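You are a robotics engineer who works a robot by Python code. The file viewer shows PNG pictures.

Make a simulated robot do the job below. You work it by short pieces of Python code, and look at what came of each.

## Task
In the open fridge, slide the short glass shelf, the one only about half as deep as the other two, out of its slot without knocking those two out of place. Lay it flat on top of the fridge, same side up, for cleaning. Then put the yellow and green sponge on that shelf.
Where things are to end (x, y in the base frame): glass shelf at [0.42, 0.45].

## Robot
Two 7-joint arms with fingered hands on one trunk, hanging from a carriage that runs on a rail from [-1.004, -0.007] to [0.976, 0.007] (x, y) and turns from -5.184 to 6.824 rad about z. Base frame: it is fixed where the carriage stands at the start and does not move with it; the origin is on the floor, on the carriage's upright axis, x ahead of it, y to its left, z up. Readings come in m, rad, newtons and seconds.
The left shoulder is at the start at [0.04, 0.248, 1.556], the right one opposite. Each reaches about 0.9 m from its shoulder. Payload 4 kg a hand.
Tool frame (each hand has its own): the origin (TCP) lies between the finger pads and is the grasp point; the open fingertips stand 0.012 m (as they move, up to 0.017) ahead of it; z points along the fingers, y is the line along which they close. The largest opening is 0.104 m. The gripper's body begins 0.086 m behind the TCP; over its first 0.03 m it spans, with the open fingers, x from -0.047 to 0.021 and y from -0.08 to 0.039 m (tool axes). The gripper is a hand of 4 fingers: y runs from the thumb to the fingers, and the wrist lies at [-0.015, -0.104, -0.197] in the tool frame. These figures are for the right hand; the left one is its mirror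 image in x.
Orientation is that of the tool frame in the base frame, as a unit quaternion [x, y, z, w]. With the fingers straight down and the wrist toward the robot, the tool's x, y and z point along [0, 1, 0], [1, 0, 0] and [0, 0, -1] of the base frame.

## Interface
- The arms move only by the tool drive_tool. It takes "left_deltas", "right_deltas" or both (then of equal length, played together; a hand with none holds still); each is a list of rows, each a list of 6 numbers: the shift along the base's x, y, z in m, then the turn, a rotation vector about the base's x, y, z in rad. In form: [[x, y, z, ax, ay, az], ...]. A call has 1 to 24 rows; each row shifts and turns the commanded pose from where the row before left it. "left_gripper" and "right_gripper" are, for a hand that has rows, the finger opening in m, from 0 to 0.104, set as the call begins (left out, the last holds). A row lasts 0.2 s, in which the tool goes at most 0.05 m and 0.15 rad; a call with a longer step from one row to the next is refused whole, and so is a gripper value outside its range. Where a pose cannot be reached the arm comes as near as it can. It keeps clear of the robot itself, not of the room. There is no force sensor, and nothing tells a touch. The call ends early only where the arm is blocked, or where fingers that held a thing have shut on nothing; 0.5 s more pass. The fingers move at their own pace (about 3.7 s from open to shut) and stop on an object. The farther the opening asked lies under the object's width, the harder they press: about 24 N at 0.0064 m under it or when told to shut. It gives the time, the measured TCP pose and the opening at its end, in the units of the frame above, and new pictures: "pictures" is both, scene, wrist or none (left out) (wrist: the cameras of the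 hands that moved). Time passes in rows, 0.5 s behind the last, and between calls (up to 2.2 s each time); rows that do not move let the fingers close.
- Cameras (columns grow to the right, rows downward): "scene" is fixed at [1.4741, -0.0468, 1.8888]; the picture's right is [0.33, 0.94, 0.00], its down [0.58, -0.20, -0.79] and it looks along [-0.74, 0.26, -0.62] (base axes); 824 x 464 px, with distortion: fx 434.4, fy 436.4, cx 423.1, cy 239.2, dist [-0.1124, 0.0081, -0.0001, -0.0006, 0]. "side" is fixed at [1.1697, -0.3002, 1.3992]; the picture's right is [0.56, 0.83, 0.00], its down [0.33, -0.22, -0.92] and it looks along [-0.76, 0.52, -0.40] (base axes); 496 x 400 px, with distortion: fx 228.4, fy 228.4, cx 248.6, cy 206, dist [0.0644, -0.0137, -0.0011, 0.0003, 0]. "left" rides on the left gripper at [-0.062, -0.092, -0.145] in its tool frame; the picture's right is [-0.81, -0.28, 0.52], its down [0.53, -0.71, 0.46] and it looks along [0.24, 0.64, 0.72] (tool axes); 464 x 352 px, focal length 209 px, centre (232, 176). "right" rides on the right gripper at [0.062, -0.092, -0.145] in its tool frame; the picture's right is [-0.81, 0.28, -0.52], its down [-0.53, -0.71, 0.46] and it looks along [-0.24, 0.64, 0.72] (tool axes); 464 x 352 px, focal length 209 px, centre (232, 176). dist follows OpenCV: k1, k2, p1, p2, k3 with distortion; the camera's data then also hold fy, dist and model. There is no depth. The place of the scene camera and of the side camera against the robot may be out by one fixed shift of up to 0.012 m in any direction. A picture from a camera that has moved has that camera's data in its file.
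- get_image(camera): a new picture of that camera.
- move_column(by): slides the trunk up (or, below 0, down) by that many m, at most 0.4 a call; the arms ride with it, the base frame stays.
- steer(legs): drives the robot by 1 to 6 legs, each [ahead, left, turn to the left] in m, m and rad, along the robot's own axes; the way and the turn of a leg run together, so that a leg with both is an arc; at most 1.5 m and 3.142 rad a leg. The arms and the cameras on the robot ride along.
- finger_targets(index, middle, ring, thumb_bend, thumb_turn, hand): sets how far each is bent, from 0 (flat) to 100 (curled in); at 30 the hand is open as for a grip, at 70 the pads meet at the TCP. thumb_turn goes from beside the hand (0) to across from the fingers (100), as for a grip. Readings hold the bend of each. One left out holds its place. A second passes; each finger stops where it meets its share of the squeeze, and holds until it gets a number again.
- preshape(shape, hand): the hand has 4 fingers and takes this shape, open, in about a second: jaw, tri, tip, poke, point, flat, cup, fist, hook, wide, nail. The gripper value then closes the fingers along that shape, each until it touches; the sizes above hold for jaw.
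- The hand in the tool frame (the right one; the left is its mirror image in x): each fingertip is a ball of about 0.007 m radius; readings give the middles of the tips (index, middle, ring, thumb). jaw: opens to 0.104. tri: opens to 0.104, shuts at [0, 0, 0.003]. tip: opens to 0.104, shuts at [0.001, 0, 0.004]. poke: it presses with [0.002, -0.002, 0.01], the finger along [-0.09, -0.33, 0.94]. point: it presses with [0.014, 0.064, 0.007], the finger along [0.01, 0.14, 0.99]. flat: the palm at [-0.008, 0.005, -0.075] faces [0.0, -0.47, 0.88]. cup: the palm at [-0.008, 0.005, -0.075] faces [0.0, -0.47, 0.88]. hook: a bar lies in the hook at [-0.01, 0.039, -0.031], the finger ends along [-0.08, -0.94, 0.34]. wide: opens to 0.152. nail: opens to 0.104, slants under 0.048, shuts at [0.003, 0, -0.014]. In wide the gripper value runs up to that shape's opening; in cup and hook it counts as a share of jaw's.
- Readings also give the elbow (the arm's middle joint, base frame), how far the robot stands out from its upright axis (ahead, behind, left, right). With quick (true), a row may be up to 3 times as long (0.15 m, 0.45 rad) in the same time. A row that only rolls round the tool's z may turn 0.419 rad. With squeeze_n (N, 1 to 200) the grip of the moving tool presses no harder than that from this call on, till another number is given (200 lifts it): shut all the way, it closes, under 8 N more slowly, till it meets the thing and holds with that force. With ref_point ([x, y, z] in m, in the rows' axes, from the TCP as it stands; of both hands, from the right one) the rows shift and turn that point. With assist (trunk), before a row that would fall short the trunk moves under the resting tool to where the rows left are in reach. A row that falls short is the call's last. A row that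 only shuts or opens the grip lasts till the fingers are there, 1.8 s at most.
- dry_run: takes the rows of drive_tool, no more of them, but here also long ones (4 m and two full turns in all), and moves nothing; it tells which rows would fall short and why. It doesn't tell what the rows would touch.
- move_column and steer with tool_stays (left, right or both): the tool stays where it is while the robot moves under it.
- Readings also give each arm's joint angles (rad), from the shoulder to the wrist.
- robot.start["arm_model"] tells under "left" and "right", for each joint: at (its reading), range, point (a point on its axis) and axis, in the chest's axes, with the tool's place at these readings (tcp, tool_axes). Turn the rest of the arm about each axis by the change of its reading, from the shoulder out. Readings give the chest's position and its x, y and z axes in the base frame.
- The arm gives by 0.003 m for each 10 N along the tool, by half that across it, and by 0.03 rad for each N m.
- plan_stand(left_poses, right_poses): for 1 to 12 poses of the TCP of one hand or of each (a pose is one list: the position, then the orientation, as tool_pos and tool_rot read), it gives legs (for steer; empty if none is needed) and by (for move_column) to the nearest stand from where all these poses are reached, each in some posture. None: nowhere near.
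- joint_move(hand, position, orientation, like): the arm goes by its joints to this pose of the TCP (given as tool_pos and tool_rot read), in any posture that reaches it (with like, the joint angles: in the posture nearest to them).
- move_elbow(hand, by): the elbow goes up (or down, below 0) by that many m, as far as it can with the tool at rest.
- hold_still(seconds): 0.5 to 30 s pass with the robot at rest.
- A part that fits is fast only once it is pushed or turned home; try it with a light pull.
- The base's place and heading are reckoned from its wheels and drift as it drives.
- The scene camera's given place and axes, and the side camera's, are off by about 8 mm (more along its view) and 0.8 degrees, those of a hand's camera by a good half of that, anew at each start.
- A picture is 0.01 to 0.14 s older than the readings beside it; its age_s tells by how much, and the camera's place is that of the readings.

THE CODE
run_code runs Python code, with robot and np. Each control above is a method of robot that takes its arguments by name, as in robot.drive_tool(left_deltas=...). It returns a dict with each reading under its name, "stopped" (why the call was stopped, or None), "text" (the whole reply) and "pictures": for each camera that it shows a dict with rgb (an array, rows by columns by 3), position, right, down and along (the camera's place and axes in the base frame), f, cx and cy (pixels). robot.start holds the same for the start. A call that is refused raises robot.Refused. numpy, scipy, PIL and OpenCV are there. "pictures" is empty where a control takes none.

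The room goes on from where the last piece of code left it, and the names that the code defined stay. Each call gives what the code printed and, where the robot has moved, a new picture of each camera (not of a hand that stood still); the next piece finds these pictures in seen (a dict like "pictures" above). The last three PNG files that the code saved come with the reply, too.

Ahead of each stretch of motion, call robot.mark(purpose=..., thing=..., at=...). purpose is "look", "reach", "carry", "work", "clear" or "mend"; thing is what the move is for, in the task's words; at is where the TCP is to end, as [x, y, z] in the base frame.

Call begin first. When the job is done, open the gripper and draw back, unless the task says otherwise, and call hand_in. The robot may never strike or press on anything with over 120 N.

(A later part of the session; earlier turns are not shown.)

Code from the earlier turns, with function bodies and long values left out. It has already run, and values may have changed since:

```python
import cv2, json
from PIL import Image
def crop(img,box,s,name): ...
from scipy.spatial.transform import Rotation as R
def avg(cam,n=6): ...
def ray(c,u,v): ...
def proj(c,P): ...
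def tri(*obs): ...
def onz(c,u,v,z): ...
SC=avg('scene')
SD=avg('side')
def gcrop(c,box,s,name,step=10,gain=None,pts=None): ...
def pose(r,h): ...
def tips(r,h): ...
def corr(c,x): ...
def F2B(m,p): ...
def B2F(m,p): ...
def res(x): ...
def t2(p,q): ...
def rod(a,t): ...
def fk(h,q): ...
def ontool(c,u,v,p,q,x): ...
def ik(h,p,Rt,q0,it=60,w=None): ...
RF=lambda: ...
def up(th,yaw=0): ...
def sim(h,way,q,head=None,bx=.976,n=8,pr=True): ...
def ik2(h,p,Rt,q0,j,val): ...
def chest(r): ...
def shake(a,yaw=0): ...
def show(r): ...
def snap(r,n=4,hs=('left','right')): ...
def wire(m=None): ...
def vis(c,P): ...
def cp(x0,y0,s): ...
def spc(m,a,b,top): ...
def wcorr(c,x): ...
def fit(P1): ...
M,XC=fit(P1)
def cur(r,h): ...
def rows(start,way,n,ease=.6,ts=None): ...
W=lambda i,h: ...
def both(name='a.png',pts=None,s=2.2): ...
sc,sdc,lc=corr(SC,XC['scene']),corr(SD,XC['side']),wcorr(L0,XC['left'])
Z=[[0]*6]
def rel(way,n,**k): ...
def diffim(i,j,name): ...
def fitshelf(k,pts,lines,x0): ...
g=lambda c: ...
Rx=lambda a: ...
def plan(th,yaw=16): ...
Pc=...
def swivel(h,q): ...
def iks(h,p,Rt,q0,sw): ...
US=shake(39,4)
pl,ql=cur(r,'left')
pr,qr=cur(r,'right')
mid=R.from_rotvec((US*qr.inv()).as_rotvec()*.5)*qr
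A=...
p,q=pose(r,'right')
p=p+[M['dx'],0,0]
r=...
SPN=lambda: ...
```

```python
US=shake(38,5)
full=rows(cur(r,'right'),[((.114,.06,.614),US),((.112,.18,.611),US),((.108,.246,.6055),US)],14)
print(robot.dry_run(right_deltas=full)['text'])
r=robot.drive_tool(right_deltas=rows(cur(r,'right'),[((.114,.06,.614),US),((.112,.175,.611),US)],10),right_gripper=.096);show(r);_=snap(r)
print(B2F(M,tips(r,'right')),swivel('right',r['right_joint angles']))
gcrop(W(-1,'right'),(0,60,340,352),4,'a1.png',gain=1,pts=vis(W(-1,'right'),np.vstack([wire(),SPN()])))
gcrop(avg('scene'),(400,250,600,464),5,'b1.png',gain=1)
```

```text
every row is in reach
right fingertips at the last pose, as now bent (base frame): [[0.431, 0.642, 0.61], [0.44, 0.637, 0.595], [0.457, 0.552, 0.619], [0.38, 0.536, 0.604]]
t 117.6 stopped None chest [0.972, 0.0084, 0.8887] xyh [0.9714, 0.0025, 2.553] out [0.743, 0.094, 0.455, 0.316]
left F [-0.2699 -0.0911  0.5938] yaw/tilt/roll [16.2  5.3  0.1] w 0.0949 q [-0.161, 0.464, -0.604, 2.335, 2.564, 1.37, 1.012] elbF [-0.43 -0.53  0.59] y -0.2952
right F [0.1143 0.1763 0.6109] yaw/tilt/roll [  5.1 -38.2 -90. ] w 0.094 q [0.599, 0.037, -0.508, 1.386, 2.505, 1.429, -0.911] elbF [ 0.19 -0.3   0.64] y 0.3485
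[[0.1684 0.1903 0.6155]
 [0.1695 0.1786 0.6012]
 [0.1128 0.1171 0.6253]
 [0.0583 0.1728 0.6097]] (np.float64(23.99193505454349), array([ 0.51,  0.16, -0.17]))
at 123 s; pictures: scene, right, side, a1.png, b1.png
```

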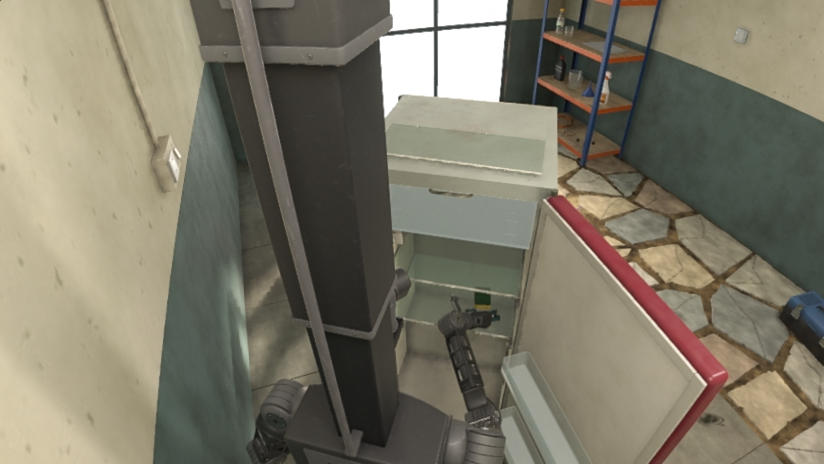

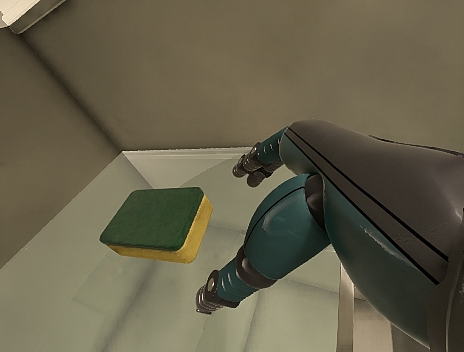

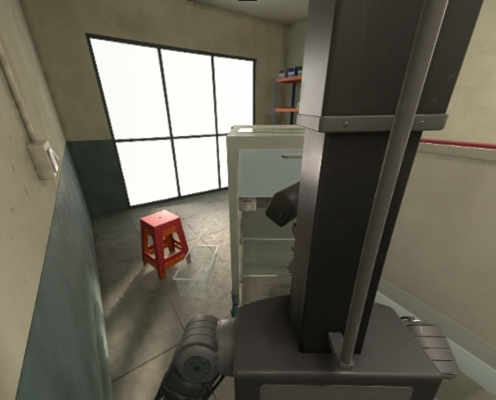

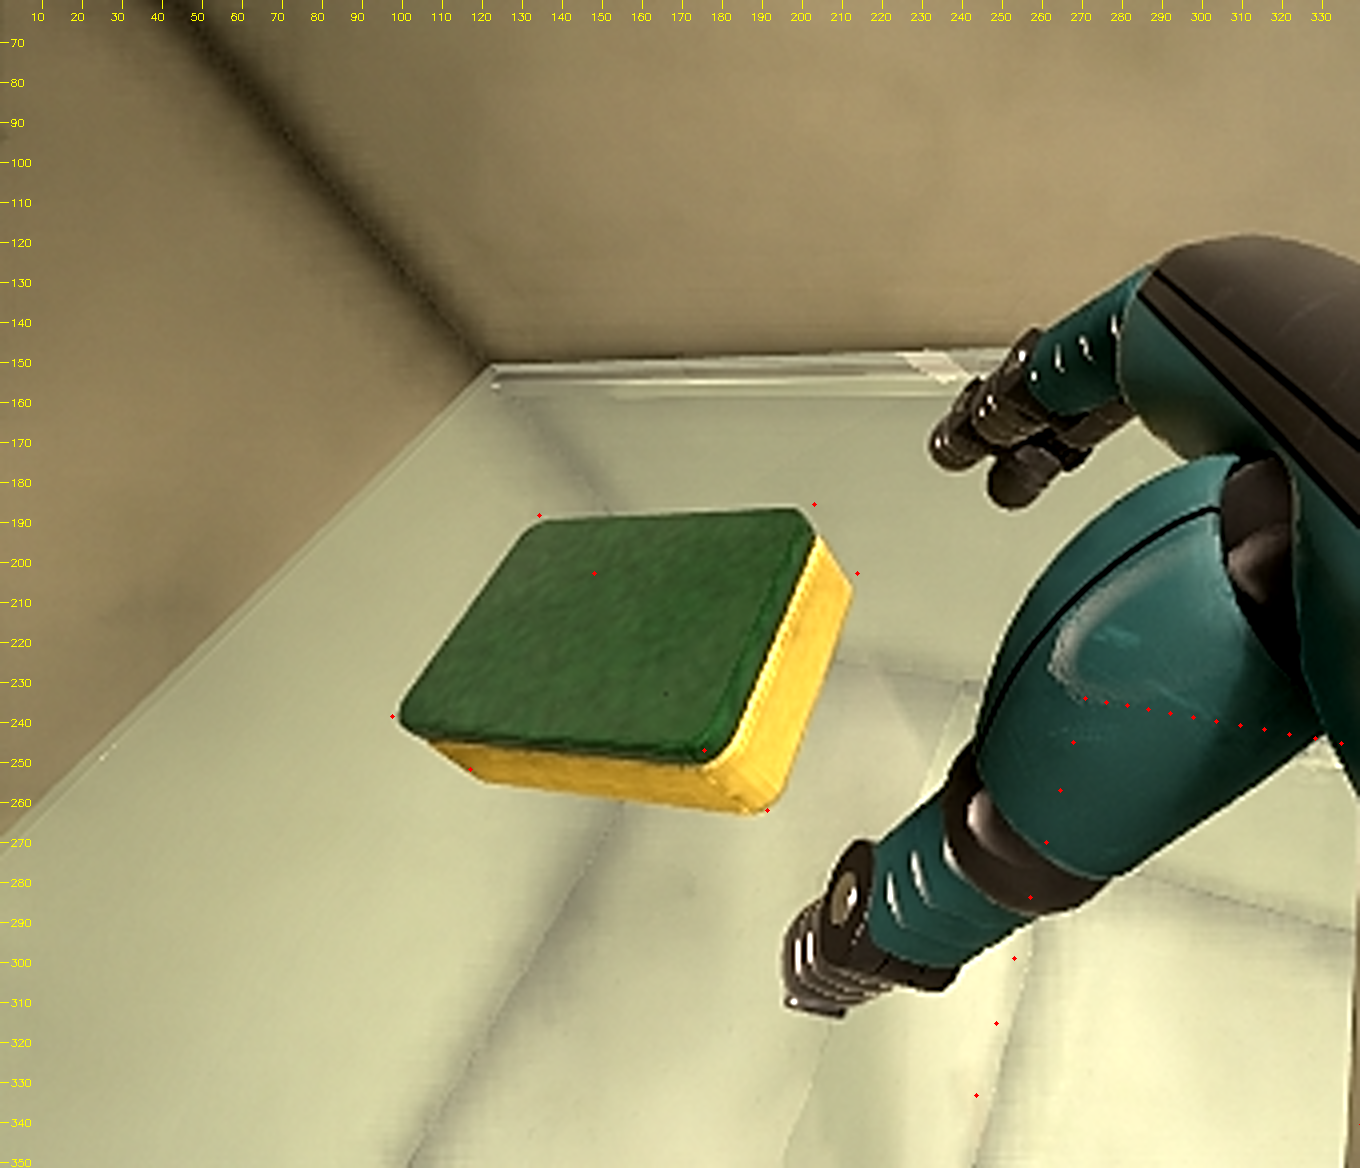

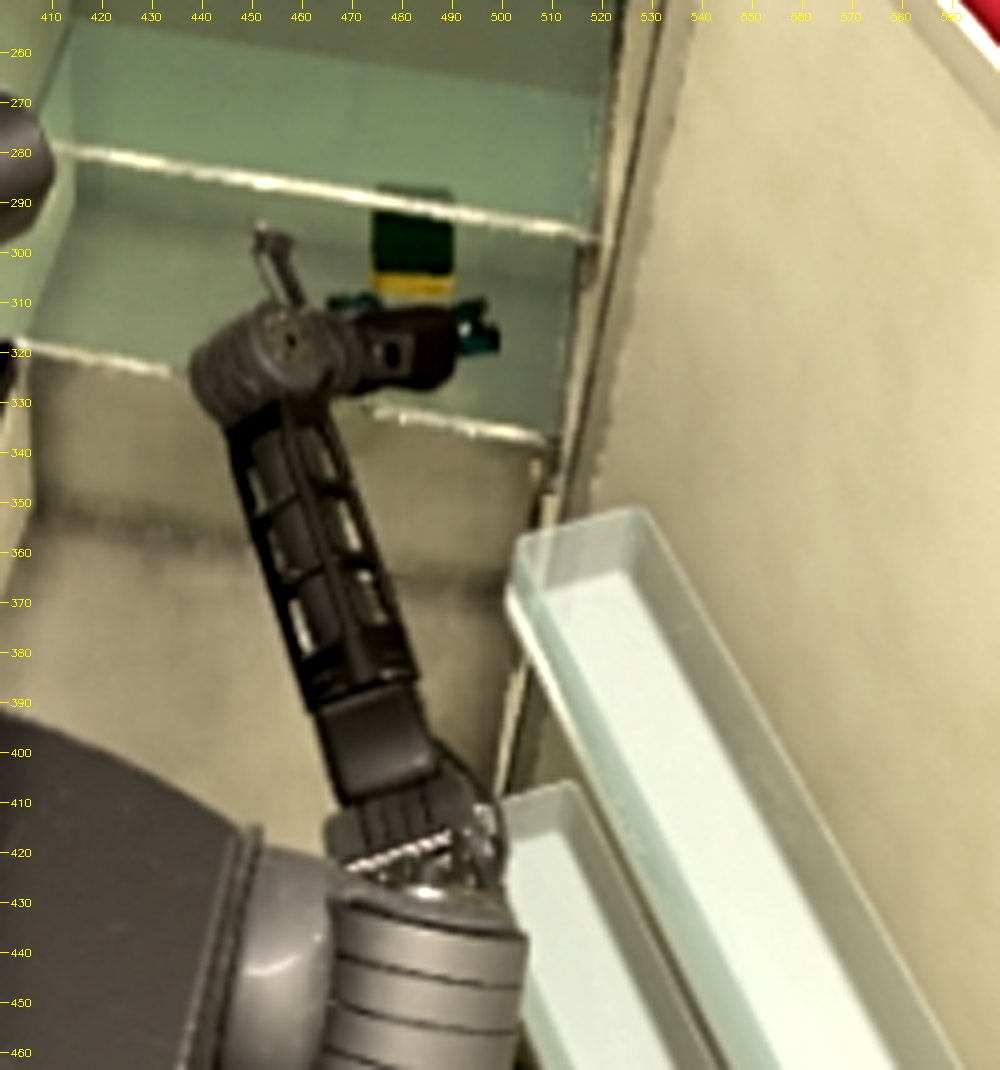

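```python
r=robot.drive_tool(right_deltas=rows(cur(r,'right'),[((.107,.246,.6045),US)],5,ease=.8),right_gripper=.088);show(r)
if not r['stopped']:
    r=robot.drive_tool(right_deltas=Z,right_gripper=0,squeeze_n=8);show(r)
_=snap(r);print(r['right_bend'],B2F(M,tips(r,'right')))
gcrop(W(-1,'right'),(120,120,340,340),5,'a1.png',gain=1,pts=vis(W(-1,'right'),SPN()))
```

```text
t 126.0 stopped None chest [0.9719, 0.0082, 0.8886] xyh [0.9714, 0.0025, 2.553] out [0.812, 0.094, 0.456, 0.314]
left F [-0.2701 -0.0913  0.5937] yaw/tilt/roll [16.4  5.1  0.1] w 0.0949 q [-0.161, 0.464, -0.604, 2.337, 2.564, 1.37, 1.012] elbF [-0.43 -0.53  0.59] y -0.2952
right F [0.1034 0.244  0.6038] yaw/tilt/roll [  4.8 -37.8 -90.6] w 0.088 q [0.834, -0.017, -0.578, 0.972, 2.562, 1.292, -0.773] elbF [ 0.17 -0.25  0.69] y 0.3595
t 130.3 stopped None chest [0.9718, 0.0084, 0.8886] xyh [0.9714, 0.0025, 2.553] out [0.81, 0.094, 0.456, 0.314]
left F [-0.27   -0.0911  0.5938] yaw/tilt/roll [16.2  5.2  0.1] w 0.0949 q [-0.161, 0.466, -0.604, 2.335, 2.564, 1.37, 1.012] elbF [-0.43 -0.53  0.59] y -0.2952
right F [0.1037 0.2457 0.6049] yaw/tilt/roll [  4.8 -37.6 -90.4] w 0.0253 q [0.834, -0.016, -0.576, 0.976, 2.562, 1.292, -0.775] elbF [ 0.17 -0.25  0.69] y 0.3595
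[69.0, 69.0, 98.0, 55.0, 100.0] [[0.11   0.2555 0.6088]
 [0.1123 0.244  0.5971]
 [0.1017 0.1828 0.6219]
 [0.0655 0.2444 0.6023]]
at 133 s; pictures: scene, right, side, a1.png
```

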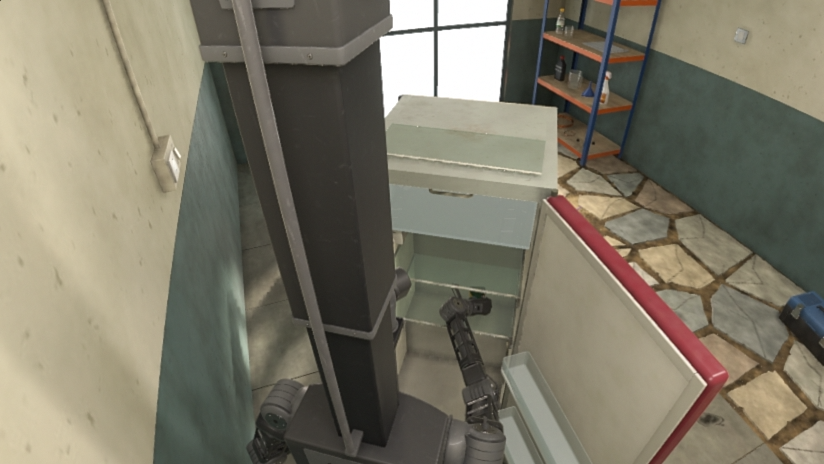

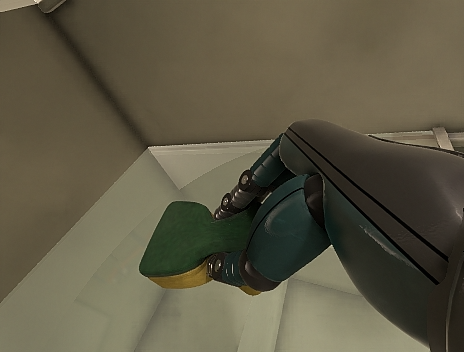

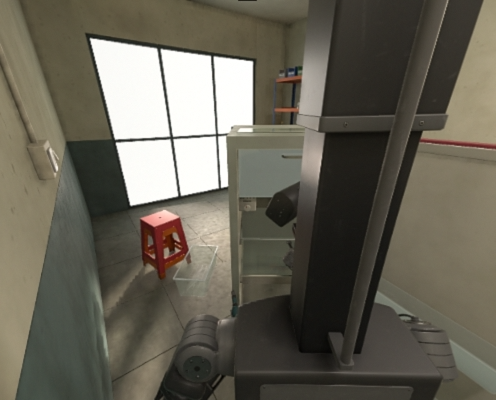

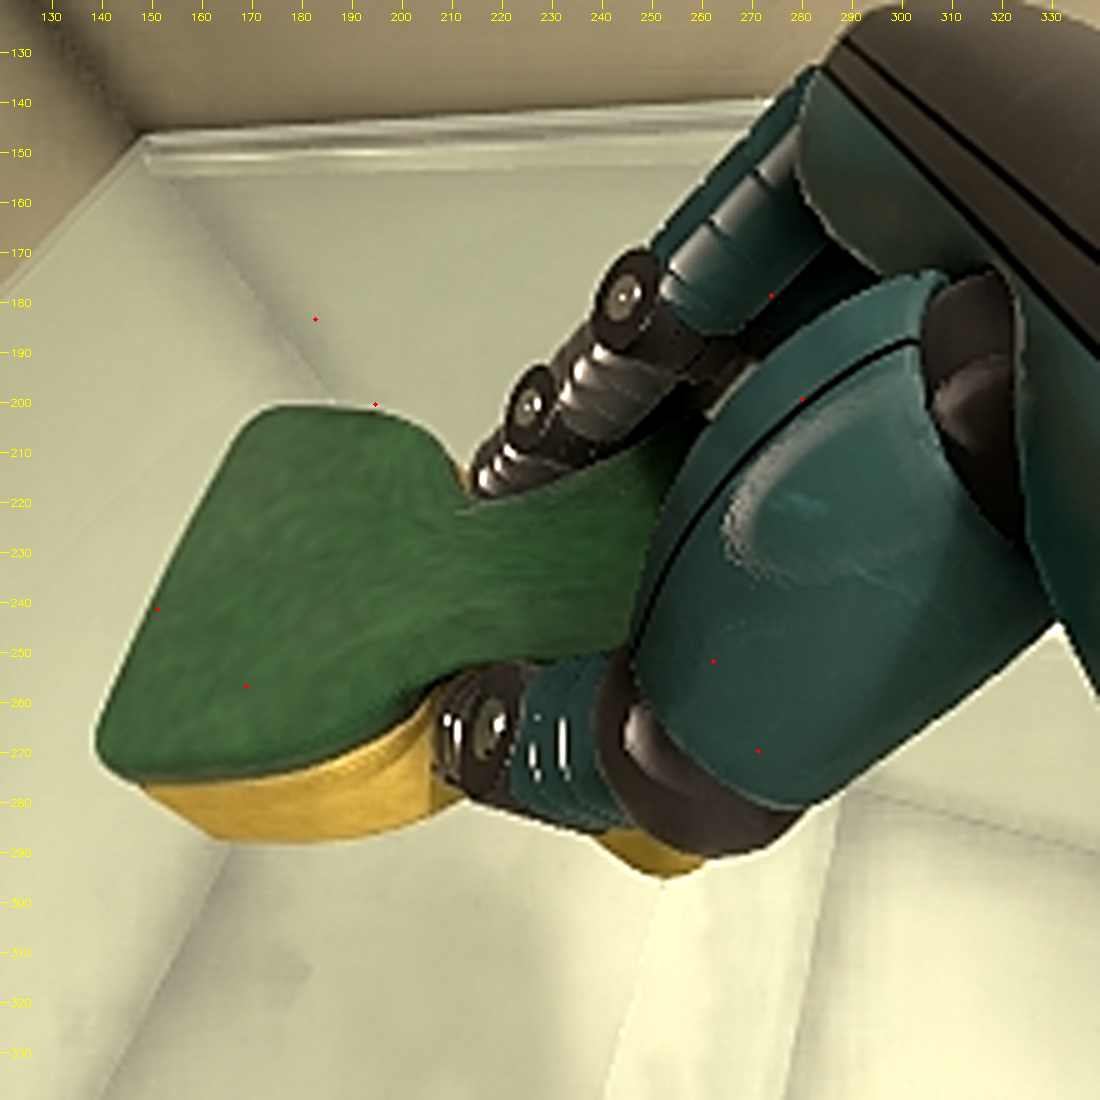

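```python
robot.mark(purpose="carry",thing="yellow and green sponge",at=F2B(M,[.03,.15,1.326]).round(3).tolist())
d=rel([(0,-.015,.011),(0,-.23,.013),(-.01,-.342,.018)],14)
r=robot.drive_tool(right_deltas=d);show(r);_=snap(r);print(r['right_bend'])
```

```text
t 136.8 stopped None chest [0.9722, 0.0083, 0.8882] xyh [0.9714, 0.0025, 2.553] out [0.477, 0.094, 0.455, 0.371]
left F [-0.2699 -0.0915  0.5937] yaw/tilt/roll [16.2  5.2  0.1] w 0.0949 q [-0.161, 0.466, -0.604, 2.337, 2.564, 1.37, 1.012] elbF [-0.43 -0.53  0.59] y -0.2952
right F [ 0.0934 -0.0976  0.6218] yaw/tilt/roll [  4.8 -37.6 -90.4] w 0.0105 q [0.002, 0.202, -0.747, 2.285, 2.201, 1.805, -0.967] elbF [ 0.24 -0.48  0.56] y 0.2867
[70.0, 70.0, 100.0, 55.0, 100.0]
at 140 s; pictures: scene, right, side
```

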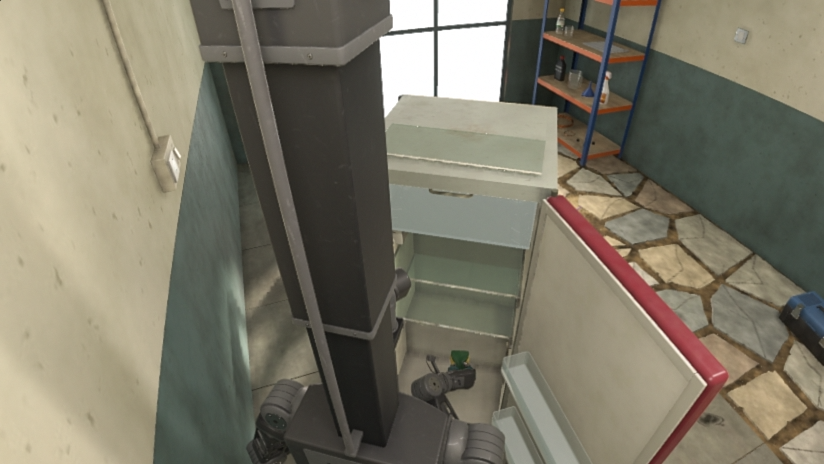

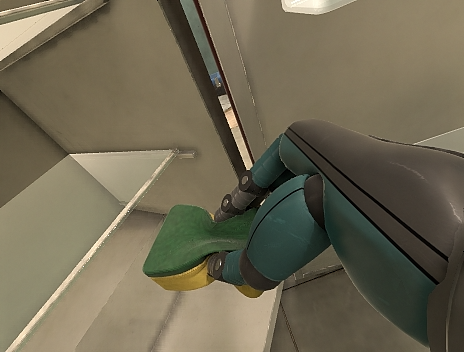

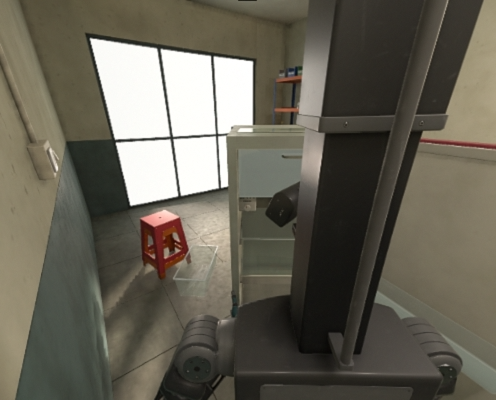

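```python
r=robot.move_column(by=.4);show(r)
if not r['stopped']:
    r=robot.move_column(by=.34);show(r)
_=snap(r);print(r['right_bend'],B2F(M,tips(r,'right')))
gcrop(W(-1,'right'),(120,120,340,340),5,'a1.png',gain=1)
gcrop(avg('side'),(240,40,420,160),7,'c1.png',gain=1)
```

```text
t 147.0 stopped None chest [0.9722, 0.0062, 1.2885] xyh [0.9714, 0.0025, 2.553] out [0.478, 0.094, 0.455, 0.371]
left F [-0.2692 -0.0901  0.9931] yaw/tilt/roll [16.3  5.2  0.1] w 0.0949 q [-0.162, 0.463, -0.604, 2.334, 2.562, 1.367, 1.012] elbF [-0.43 -0.53  0.99] y -0.2953
right F [ 0.0913 -0.0968  1.0228] yaw/tilt/roll [  4.8 -37.7 -90.5] w 0.0105 q [0.002, 0.201, -0.747, 2.283, 2.199, 1.803, -0.967] elbF [ 0.23 -0.48  0.97] y 0.284
t 151.8 stopped None chest [0.9721, 0.0071, 1.6282] xyh [0.9714, 0.0025, 2.553] out [0.478, 0.094, 0.455, 0.371]
left F [-0.2711 -0.091   1.3329] yaw/tilt/roll [16.2  5.2  0.1] w 0.0949 q [-0.162, 0.463, -0.602, 2.334, 2.564, 1.367, 1.011] elbF [-0.43 -0.53  1.33] y -0.2972
right F [ 0.0931 -0.0986  1.362 ] yaw/tilt/roll [  4.8 -37.7 -90.5] w 0.0105 q [0.0, 0.201, -0.745, 2.281, 2.199, 1.801, -0.965] elbF [ 0.24 -0.48  1.31] y 0.2855
[70.0, 70.0, 100.0, 55.0, 100.0] [[ 0.0926 -0.0903  1.3664]
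 [ 0.097  -0.0983  1.3542]
 [ 0.0954 -0.1667  1.3834]
 [ 0.058  -0.0997  1.36  ]]
at 157 s; pictures: scene, right, left, side, a1.png, c1.png
```

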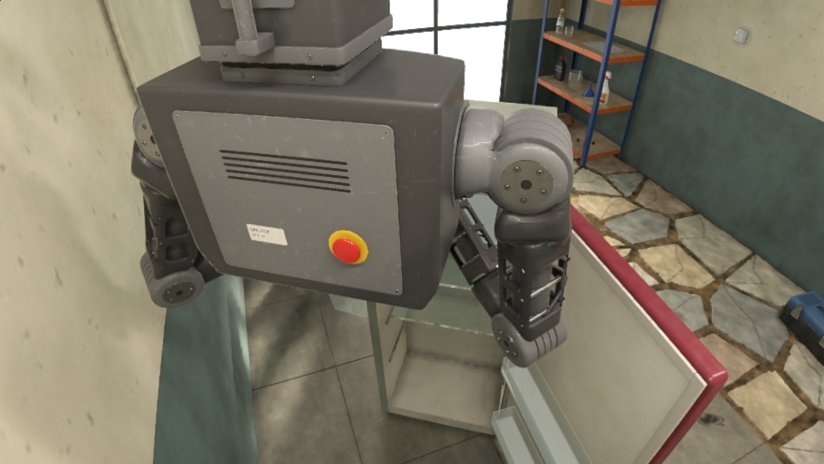

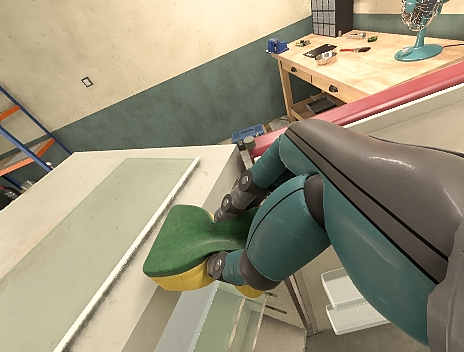

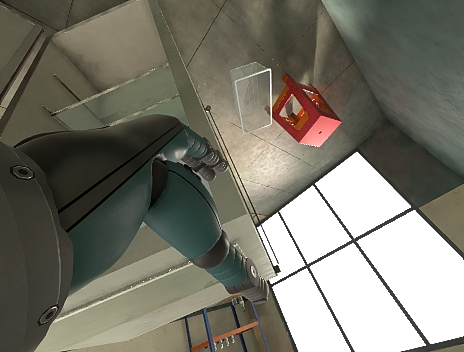

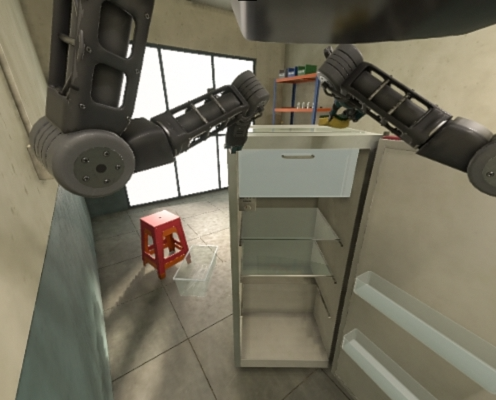

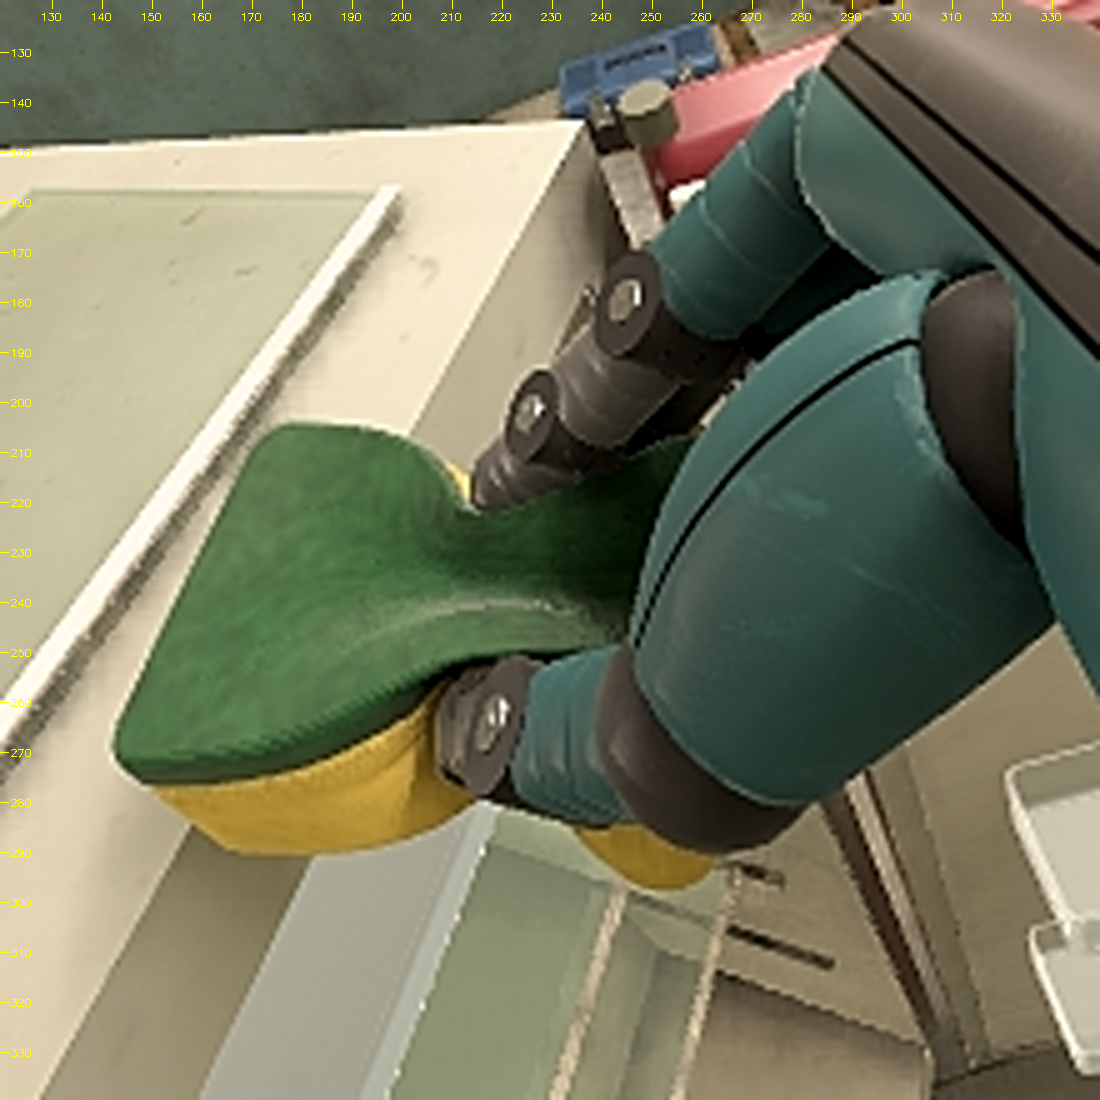

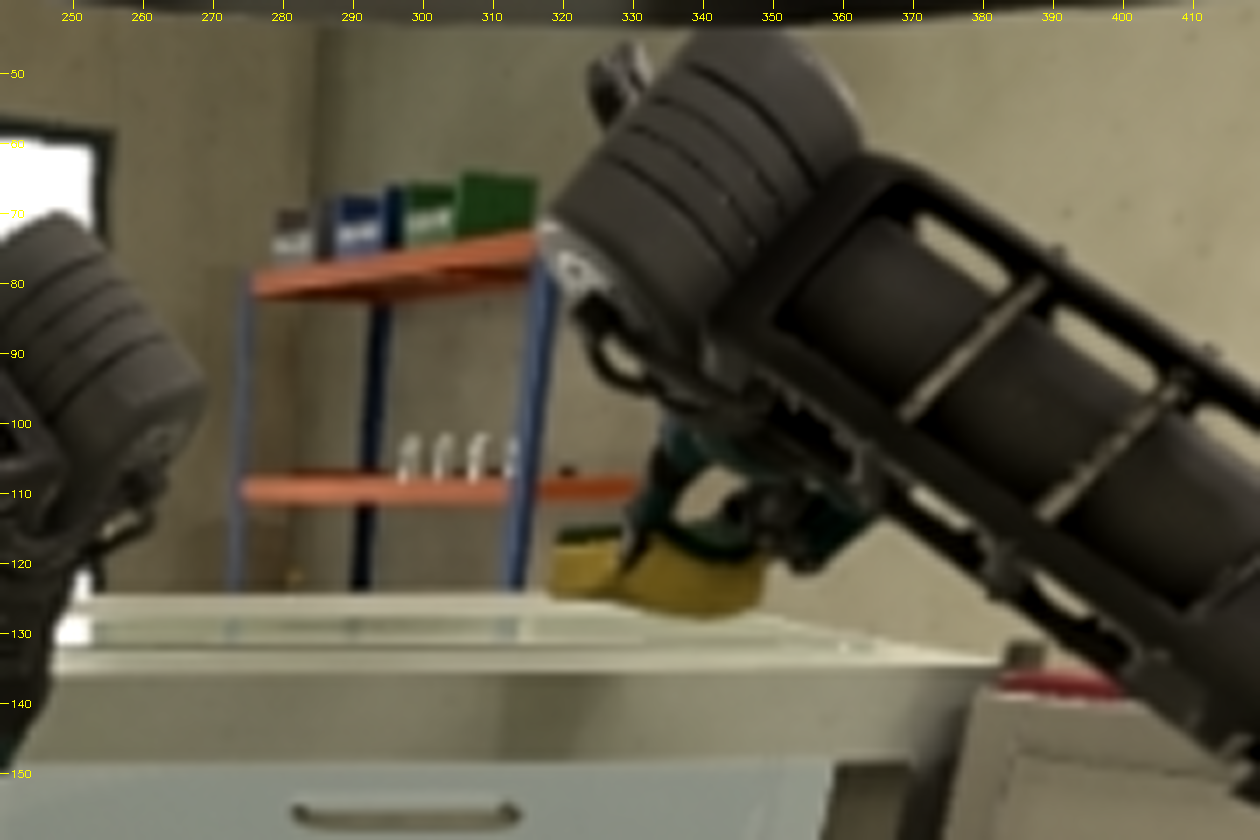

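```python
U2=shake(38,14)
d=rows(cur(r,'right'),[((.05,.105,1.36),U2),((.035,.148,1.328),U2)],12,ease=.8)
dr=robot.dry_run(right_deltas=d);print(dr['text'][:80])
if dr['text'].startswith('every row'):
    r=robot.drive_tool(right_deltas=d);show(r);print(B2F(M,tips(r,'right')))
    gcrop(robot.get_image(camera='side')['pictures']['side'],(230,60,390,160),7,'c1.png',gain=1)
```

```text
every row is in reach
right fingertips at the last pose, as now bent (base frame
t 161.6 stopped None chest [0.9721, 0.0072, 1.628] xyh [0.9714, 0.0025, 2.553] out [0.713, 0.094, 0.454, 0.314]
left F [-0.2701 -0.0902  1.3345] yaw/tilt/roll [16.4  5.1  0.1] w 0.0949 q [-0.161, 0.463, -0.602, 2.335, 2.564, 1.368, 1.009] elbF [-0.43 -0.53  1.33] y -0.2972
right F [0.0343 0.148  1.3292] yaw/tilt/roll [ 14.  -38.1 -89.7] w 0.0105 q [0.517, -0.026, -0.581, 1.438, 2.475, 1.372, -0.93] elbF [ 0.16 -0.32  1.36] y 0.3158
[[ 0.0326  0.1562  1.3336]
 [ 0.0374  0.1505  1.3211]
 [ 0.0472  0.0813  1.3511]
 [-0.0002  0.1416  1.3276]]
at 162 s; pictures: scene, right, side, c1.png
```

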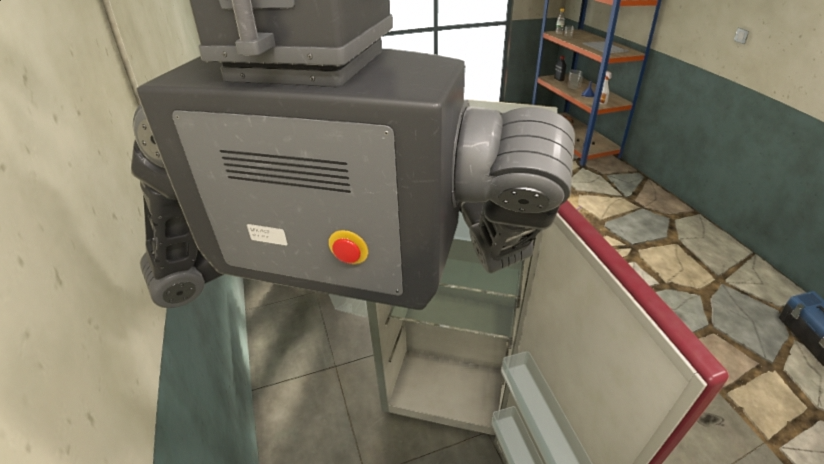

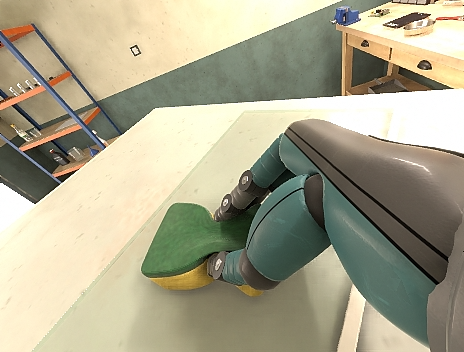

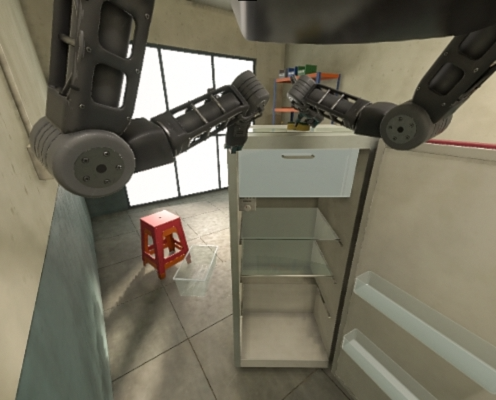

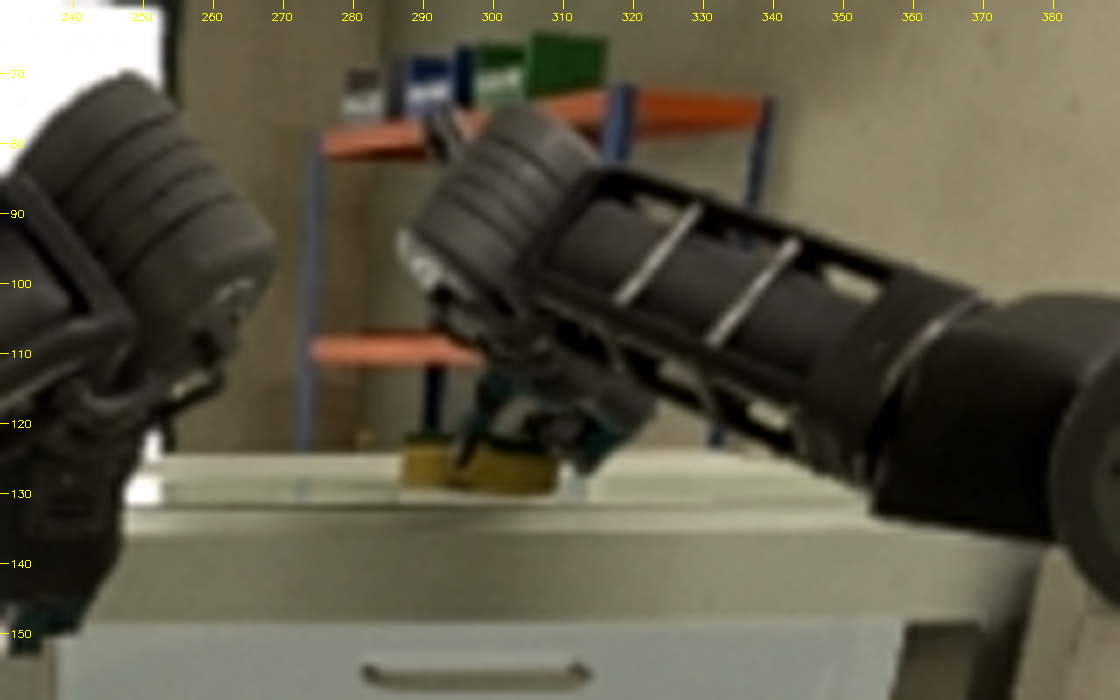

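```python
robot.mark(purpose="clear",thing="yellow and green sponge",at=F2B(M,[.1,-.06,1.39]).round(3).tolist())
r=robot.drive_tool(right_deltas=Z,right_gripper=.104);show(r)
wait=int(np.ceil(max(0,.095-r['right_gripper_width'])/.028/.2))
r=robot.drive_tool(right_deltas=Z*wait+rows(cur(r,'right'),[((.042,.115,1.372),U2),((.1,-.06,1.39),shake(35,10))],10,ts=[0,.33,1]));show(r);_=snap(r)
gcrop(W(-1,'right'),(0,90,300,352),4,'a1.png',gain=1,pts=vis(W(-1,'right'),wire()))
D2=avg('side');S2=avg('scene')
Image.fromarray(np.hstack([SD['rgb'][100:380,215:400],D2['rgb'][100:380,215:400]]).astype('uint8')).resize((1480,1120),Image.BICUBIC).save('c1.png')
print('door',cv2.phaseCorrelate(g(SC)[340:420,670:735],g(S2)[340:420,670:735]))
```

```text
t 164.2 stopped None chest [0.9721, 0.0071, 1.6279] xyh [0.9714, 0.0025, 2.553] out [0.724, 0.094, 0.455, 0.314]
left F [-0.2703 -0.0903  1.3345] yaw/tilt/roll [16.3  5.2  0.1] w 0.0949 q [-0.161, 0.463, -0.602, 2.335, 2.564, 1.368, 1.009] elbF [-0.43 -0.53  1.33] y -0.2972
right F [0.0349 0.1484 1.3272] yaw/tilt/roll [ 14.1 -38.1 -89.8] w 0.0972 q [0.517, -0.028, -0.581, 1.436, 2.475, 1.372, -0.93] elbF [ 0.16 -0.32  1.36] y 0.3158
t 166.9 stopped None chest [0.972, 0.0071, 1.6278] xyh [0.9714, 0.0025, 2.553] out [0.512, 0.094, 0.455, 0.376]
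left F [-0.2703 -0.0902  1.3346] yaw/tilt/roll [16.3  5.2  0.1] w 0.0949 q [-0.161, 0.463, -0.602, 2.337, 2.564, 1.368, 1.009] elbF [-0.43 -0.53  1.33] y -0.2972
right F [ 0.1012 -0.0573  1.3916] yaw/tilt/roll [  9.9 -34.8 -89.8] w 0.0972 q [0.072, 0.216, -0.654, 2.293, 2.327, 1.71, -1.033] elbF [ 0.24 -0.46  1.31] y 0.3049
door ((-0.008704678633797869, 0.004865156682839711), 1.000763991806242)
at 174 s; pictures: scene, right, side, a1.png, c1.png
```

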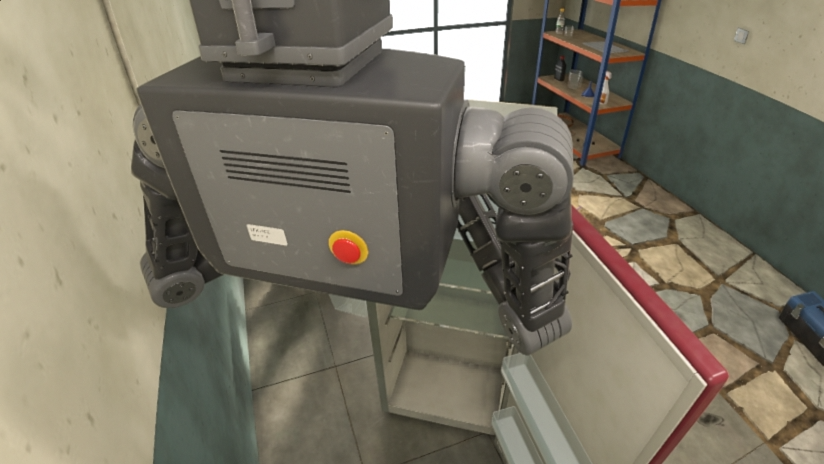

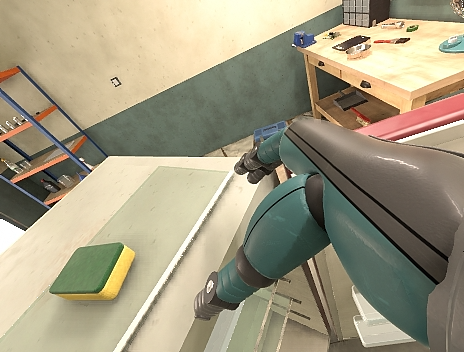

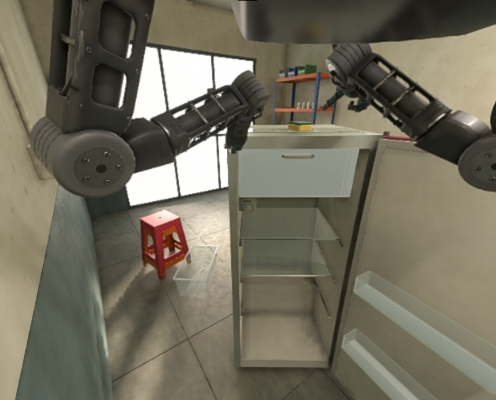

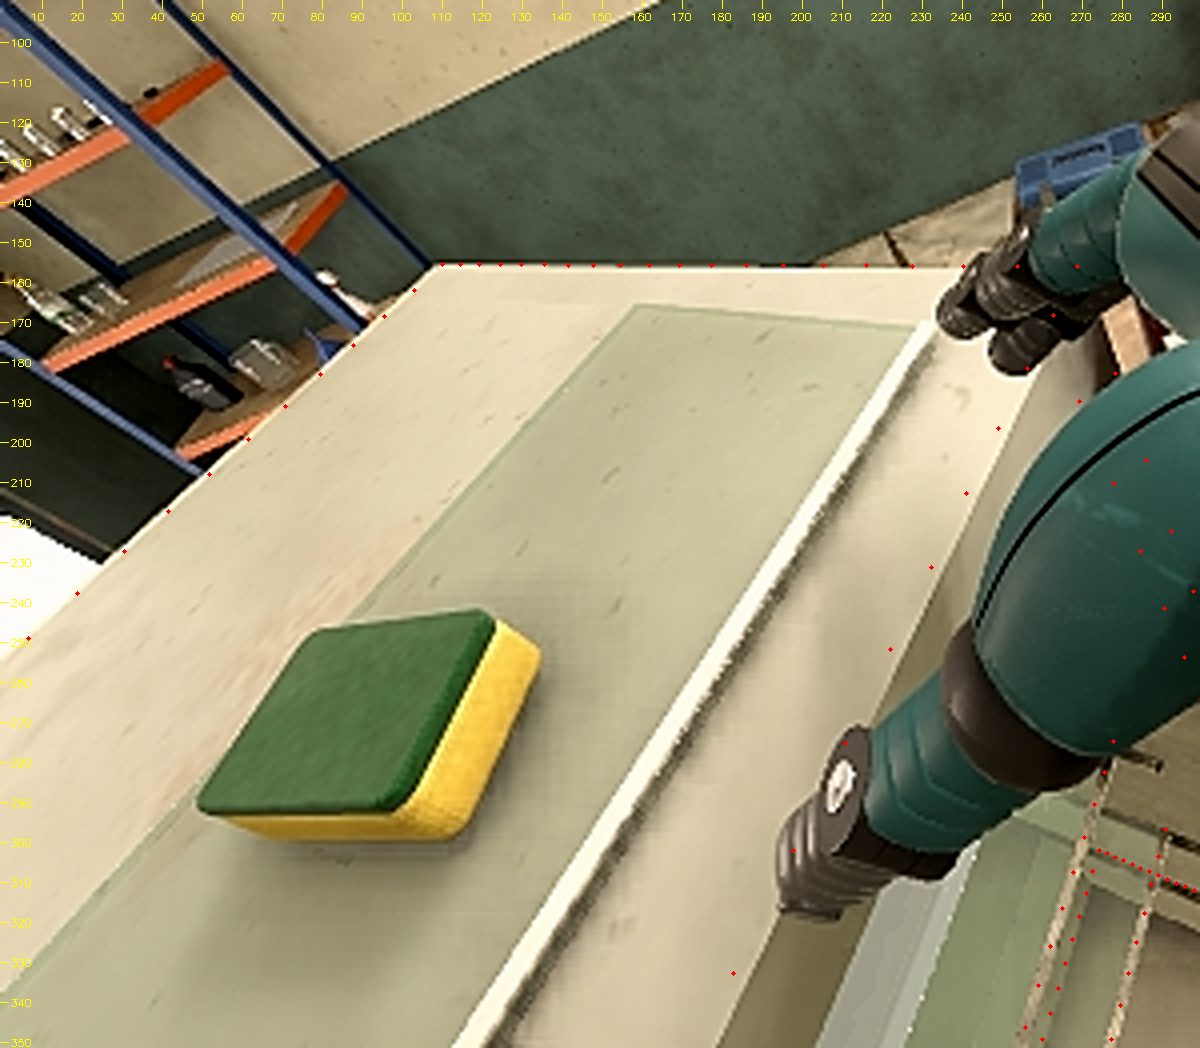

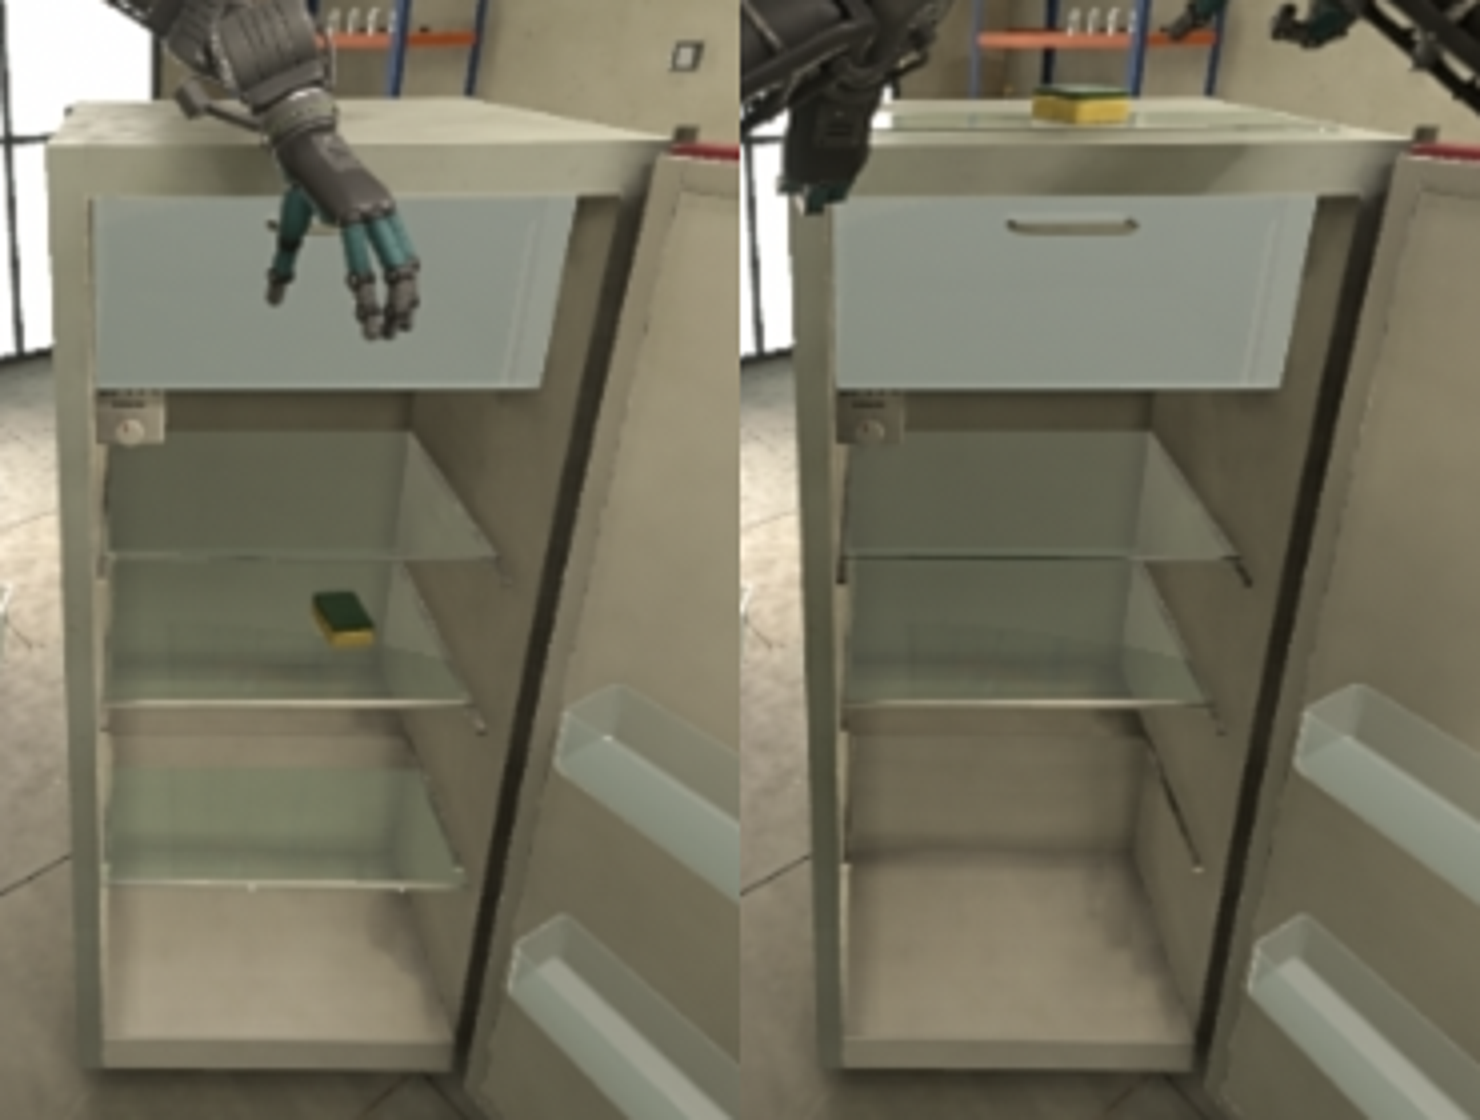

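```python
c=cp(0,90,4);w=W(-1,'right')
print('shelf right corners',B2F(M,onz(w,*c(932,322),1.306)),B2F(M,onz(w,*c(636,305),1.304)),'before',Pc[0],Pc[1])
print('sponge',np.mean([onz(w,*c(*uv),1.332) for uv in((312,630),(488,609),(390,806),(196,808))],0))
```

```text
shelf right corners [0.2374 0.0498 1.306 ] [0.2413 0.2571 1.304 ] before [0.2376 0.0487 1.306 ] [0.2452 0.2589 1.304 ]
sponge [0.4215 0.4696 1.332 ]
at 174 s; pictures: none, as the robot has not moved
```

Request:
hand_in()

```text
Handed in.
```

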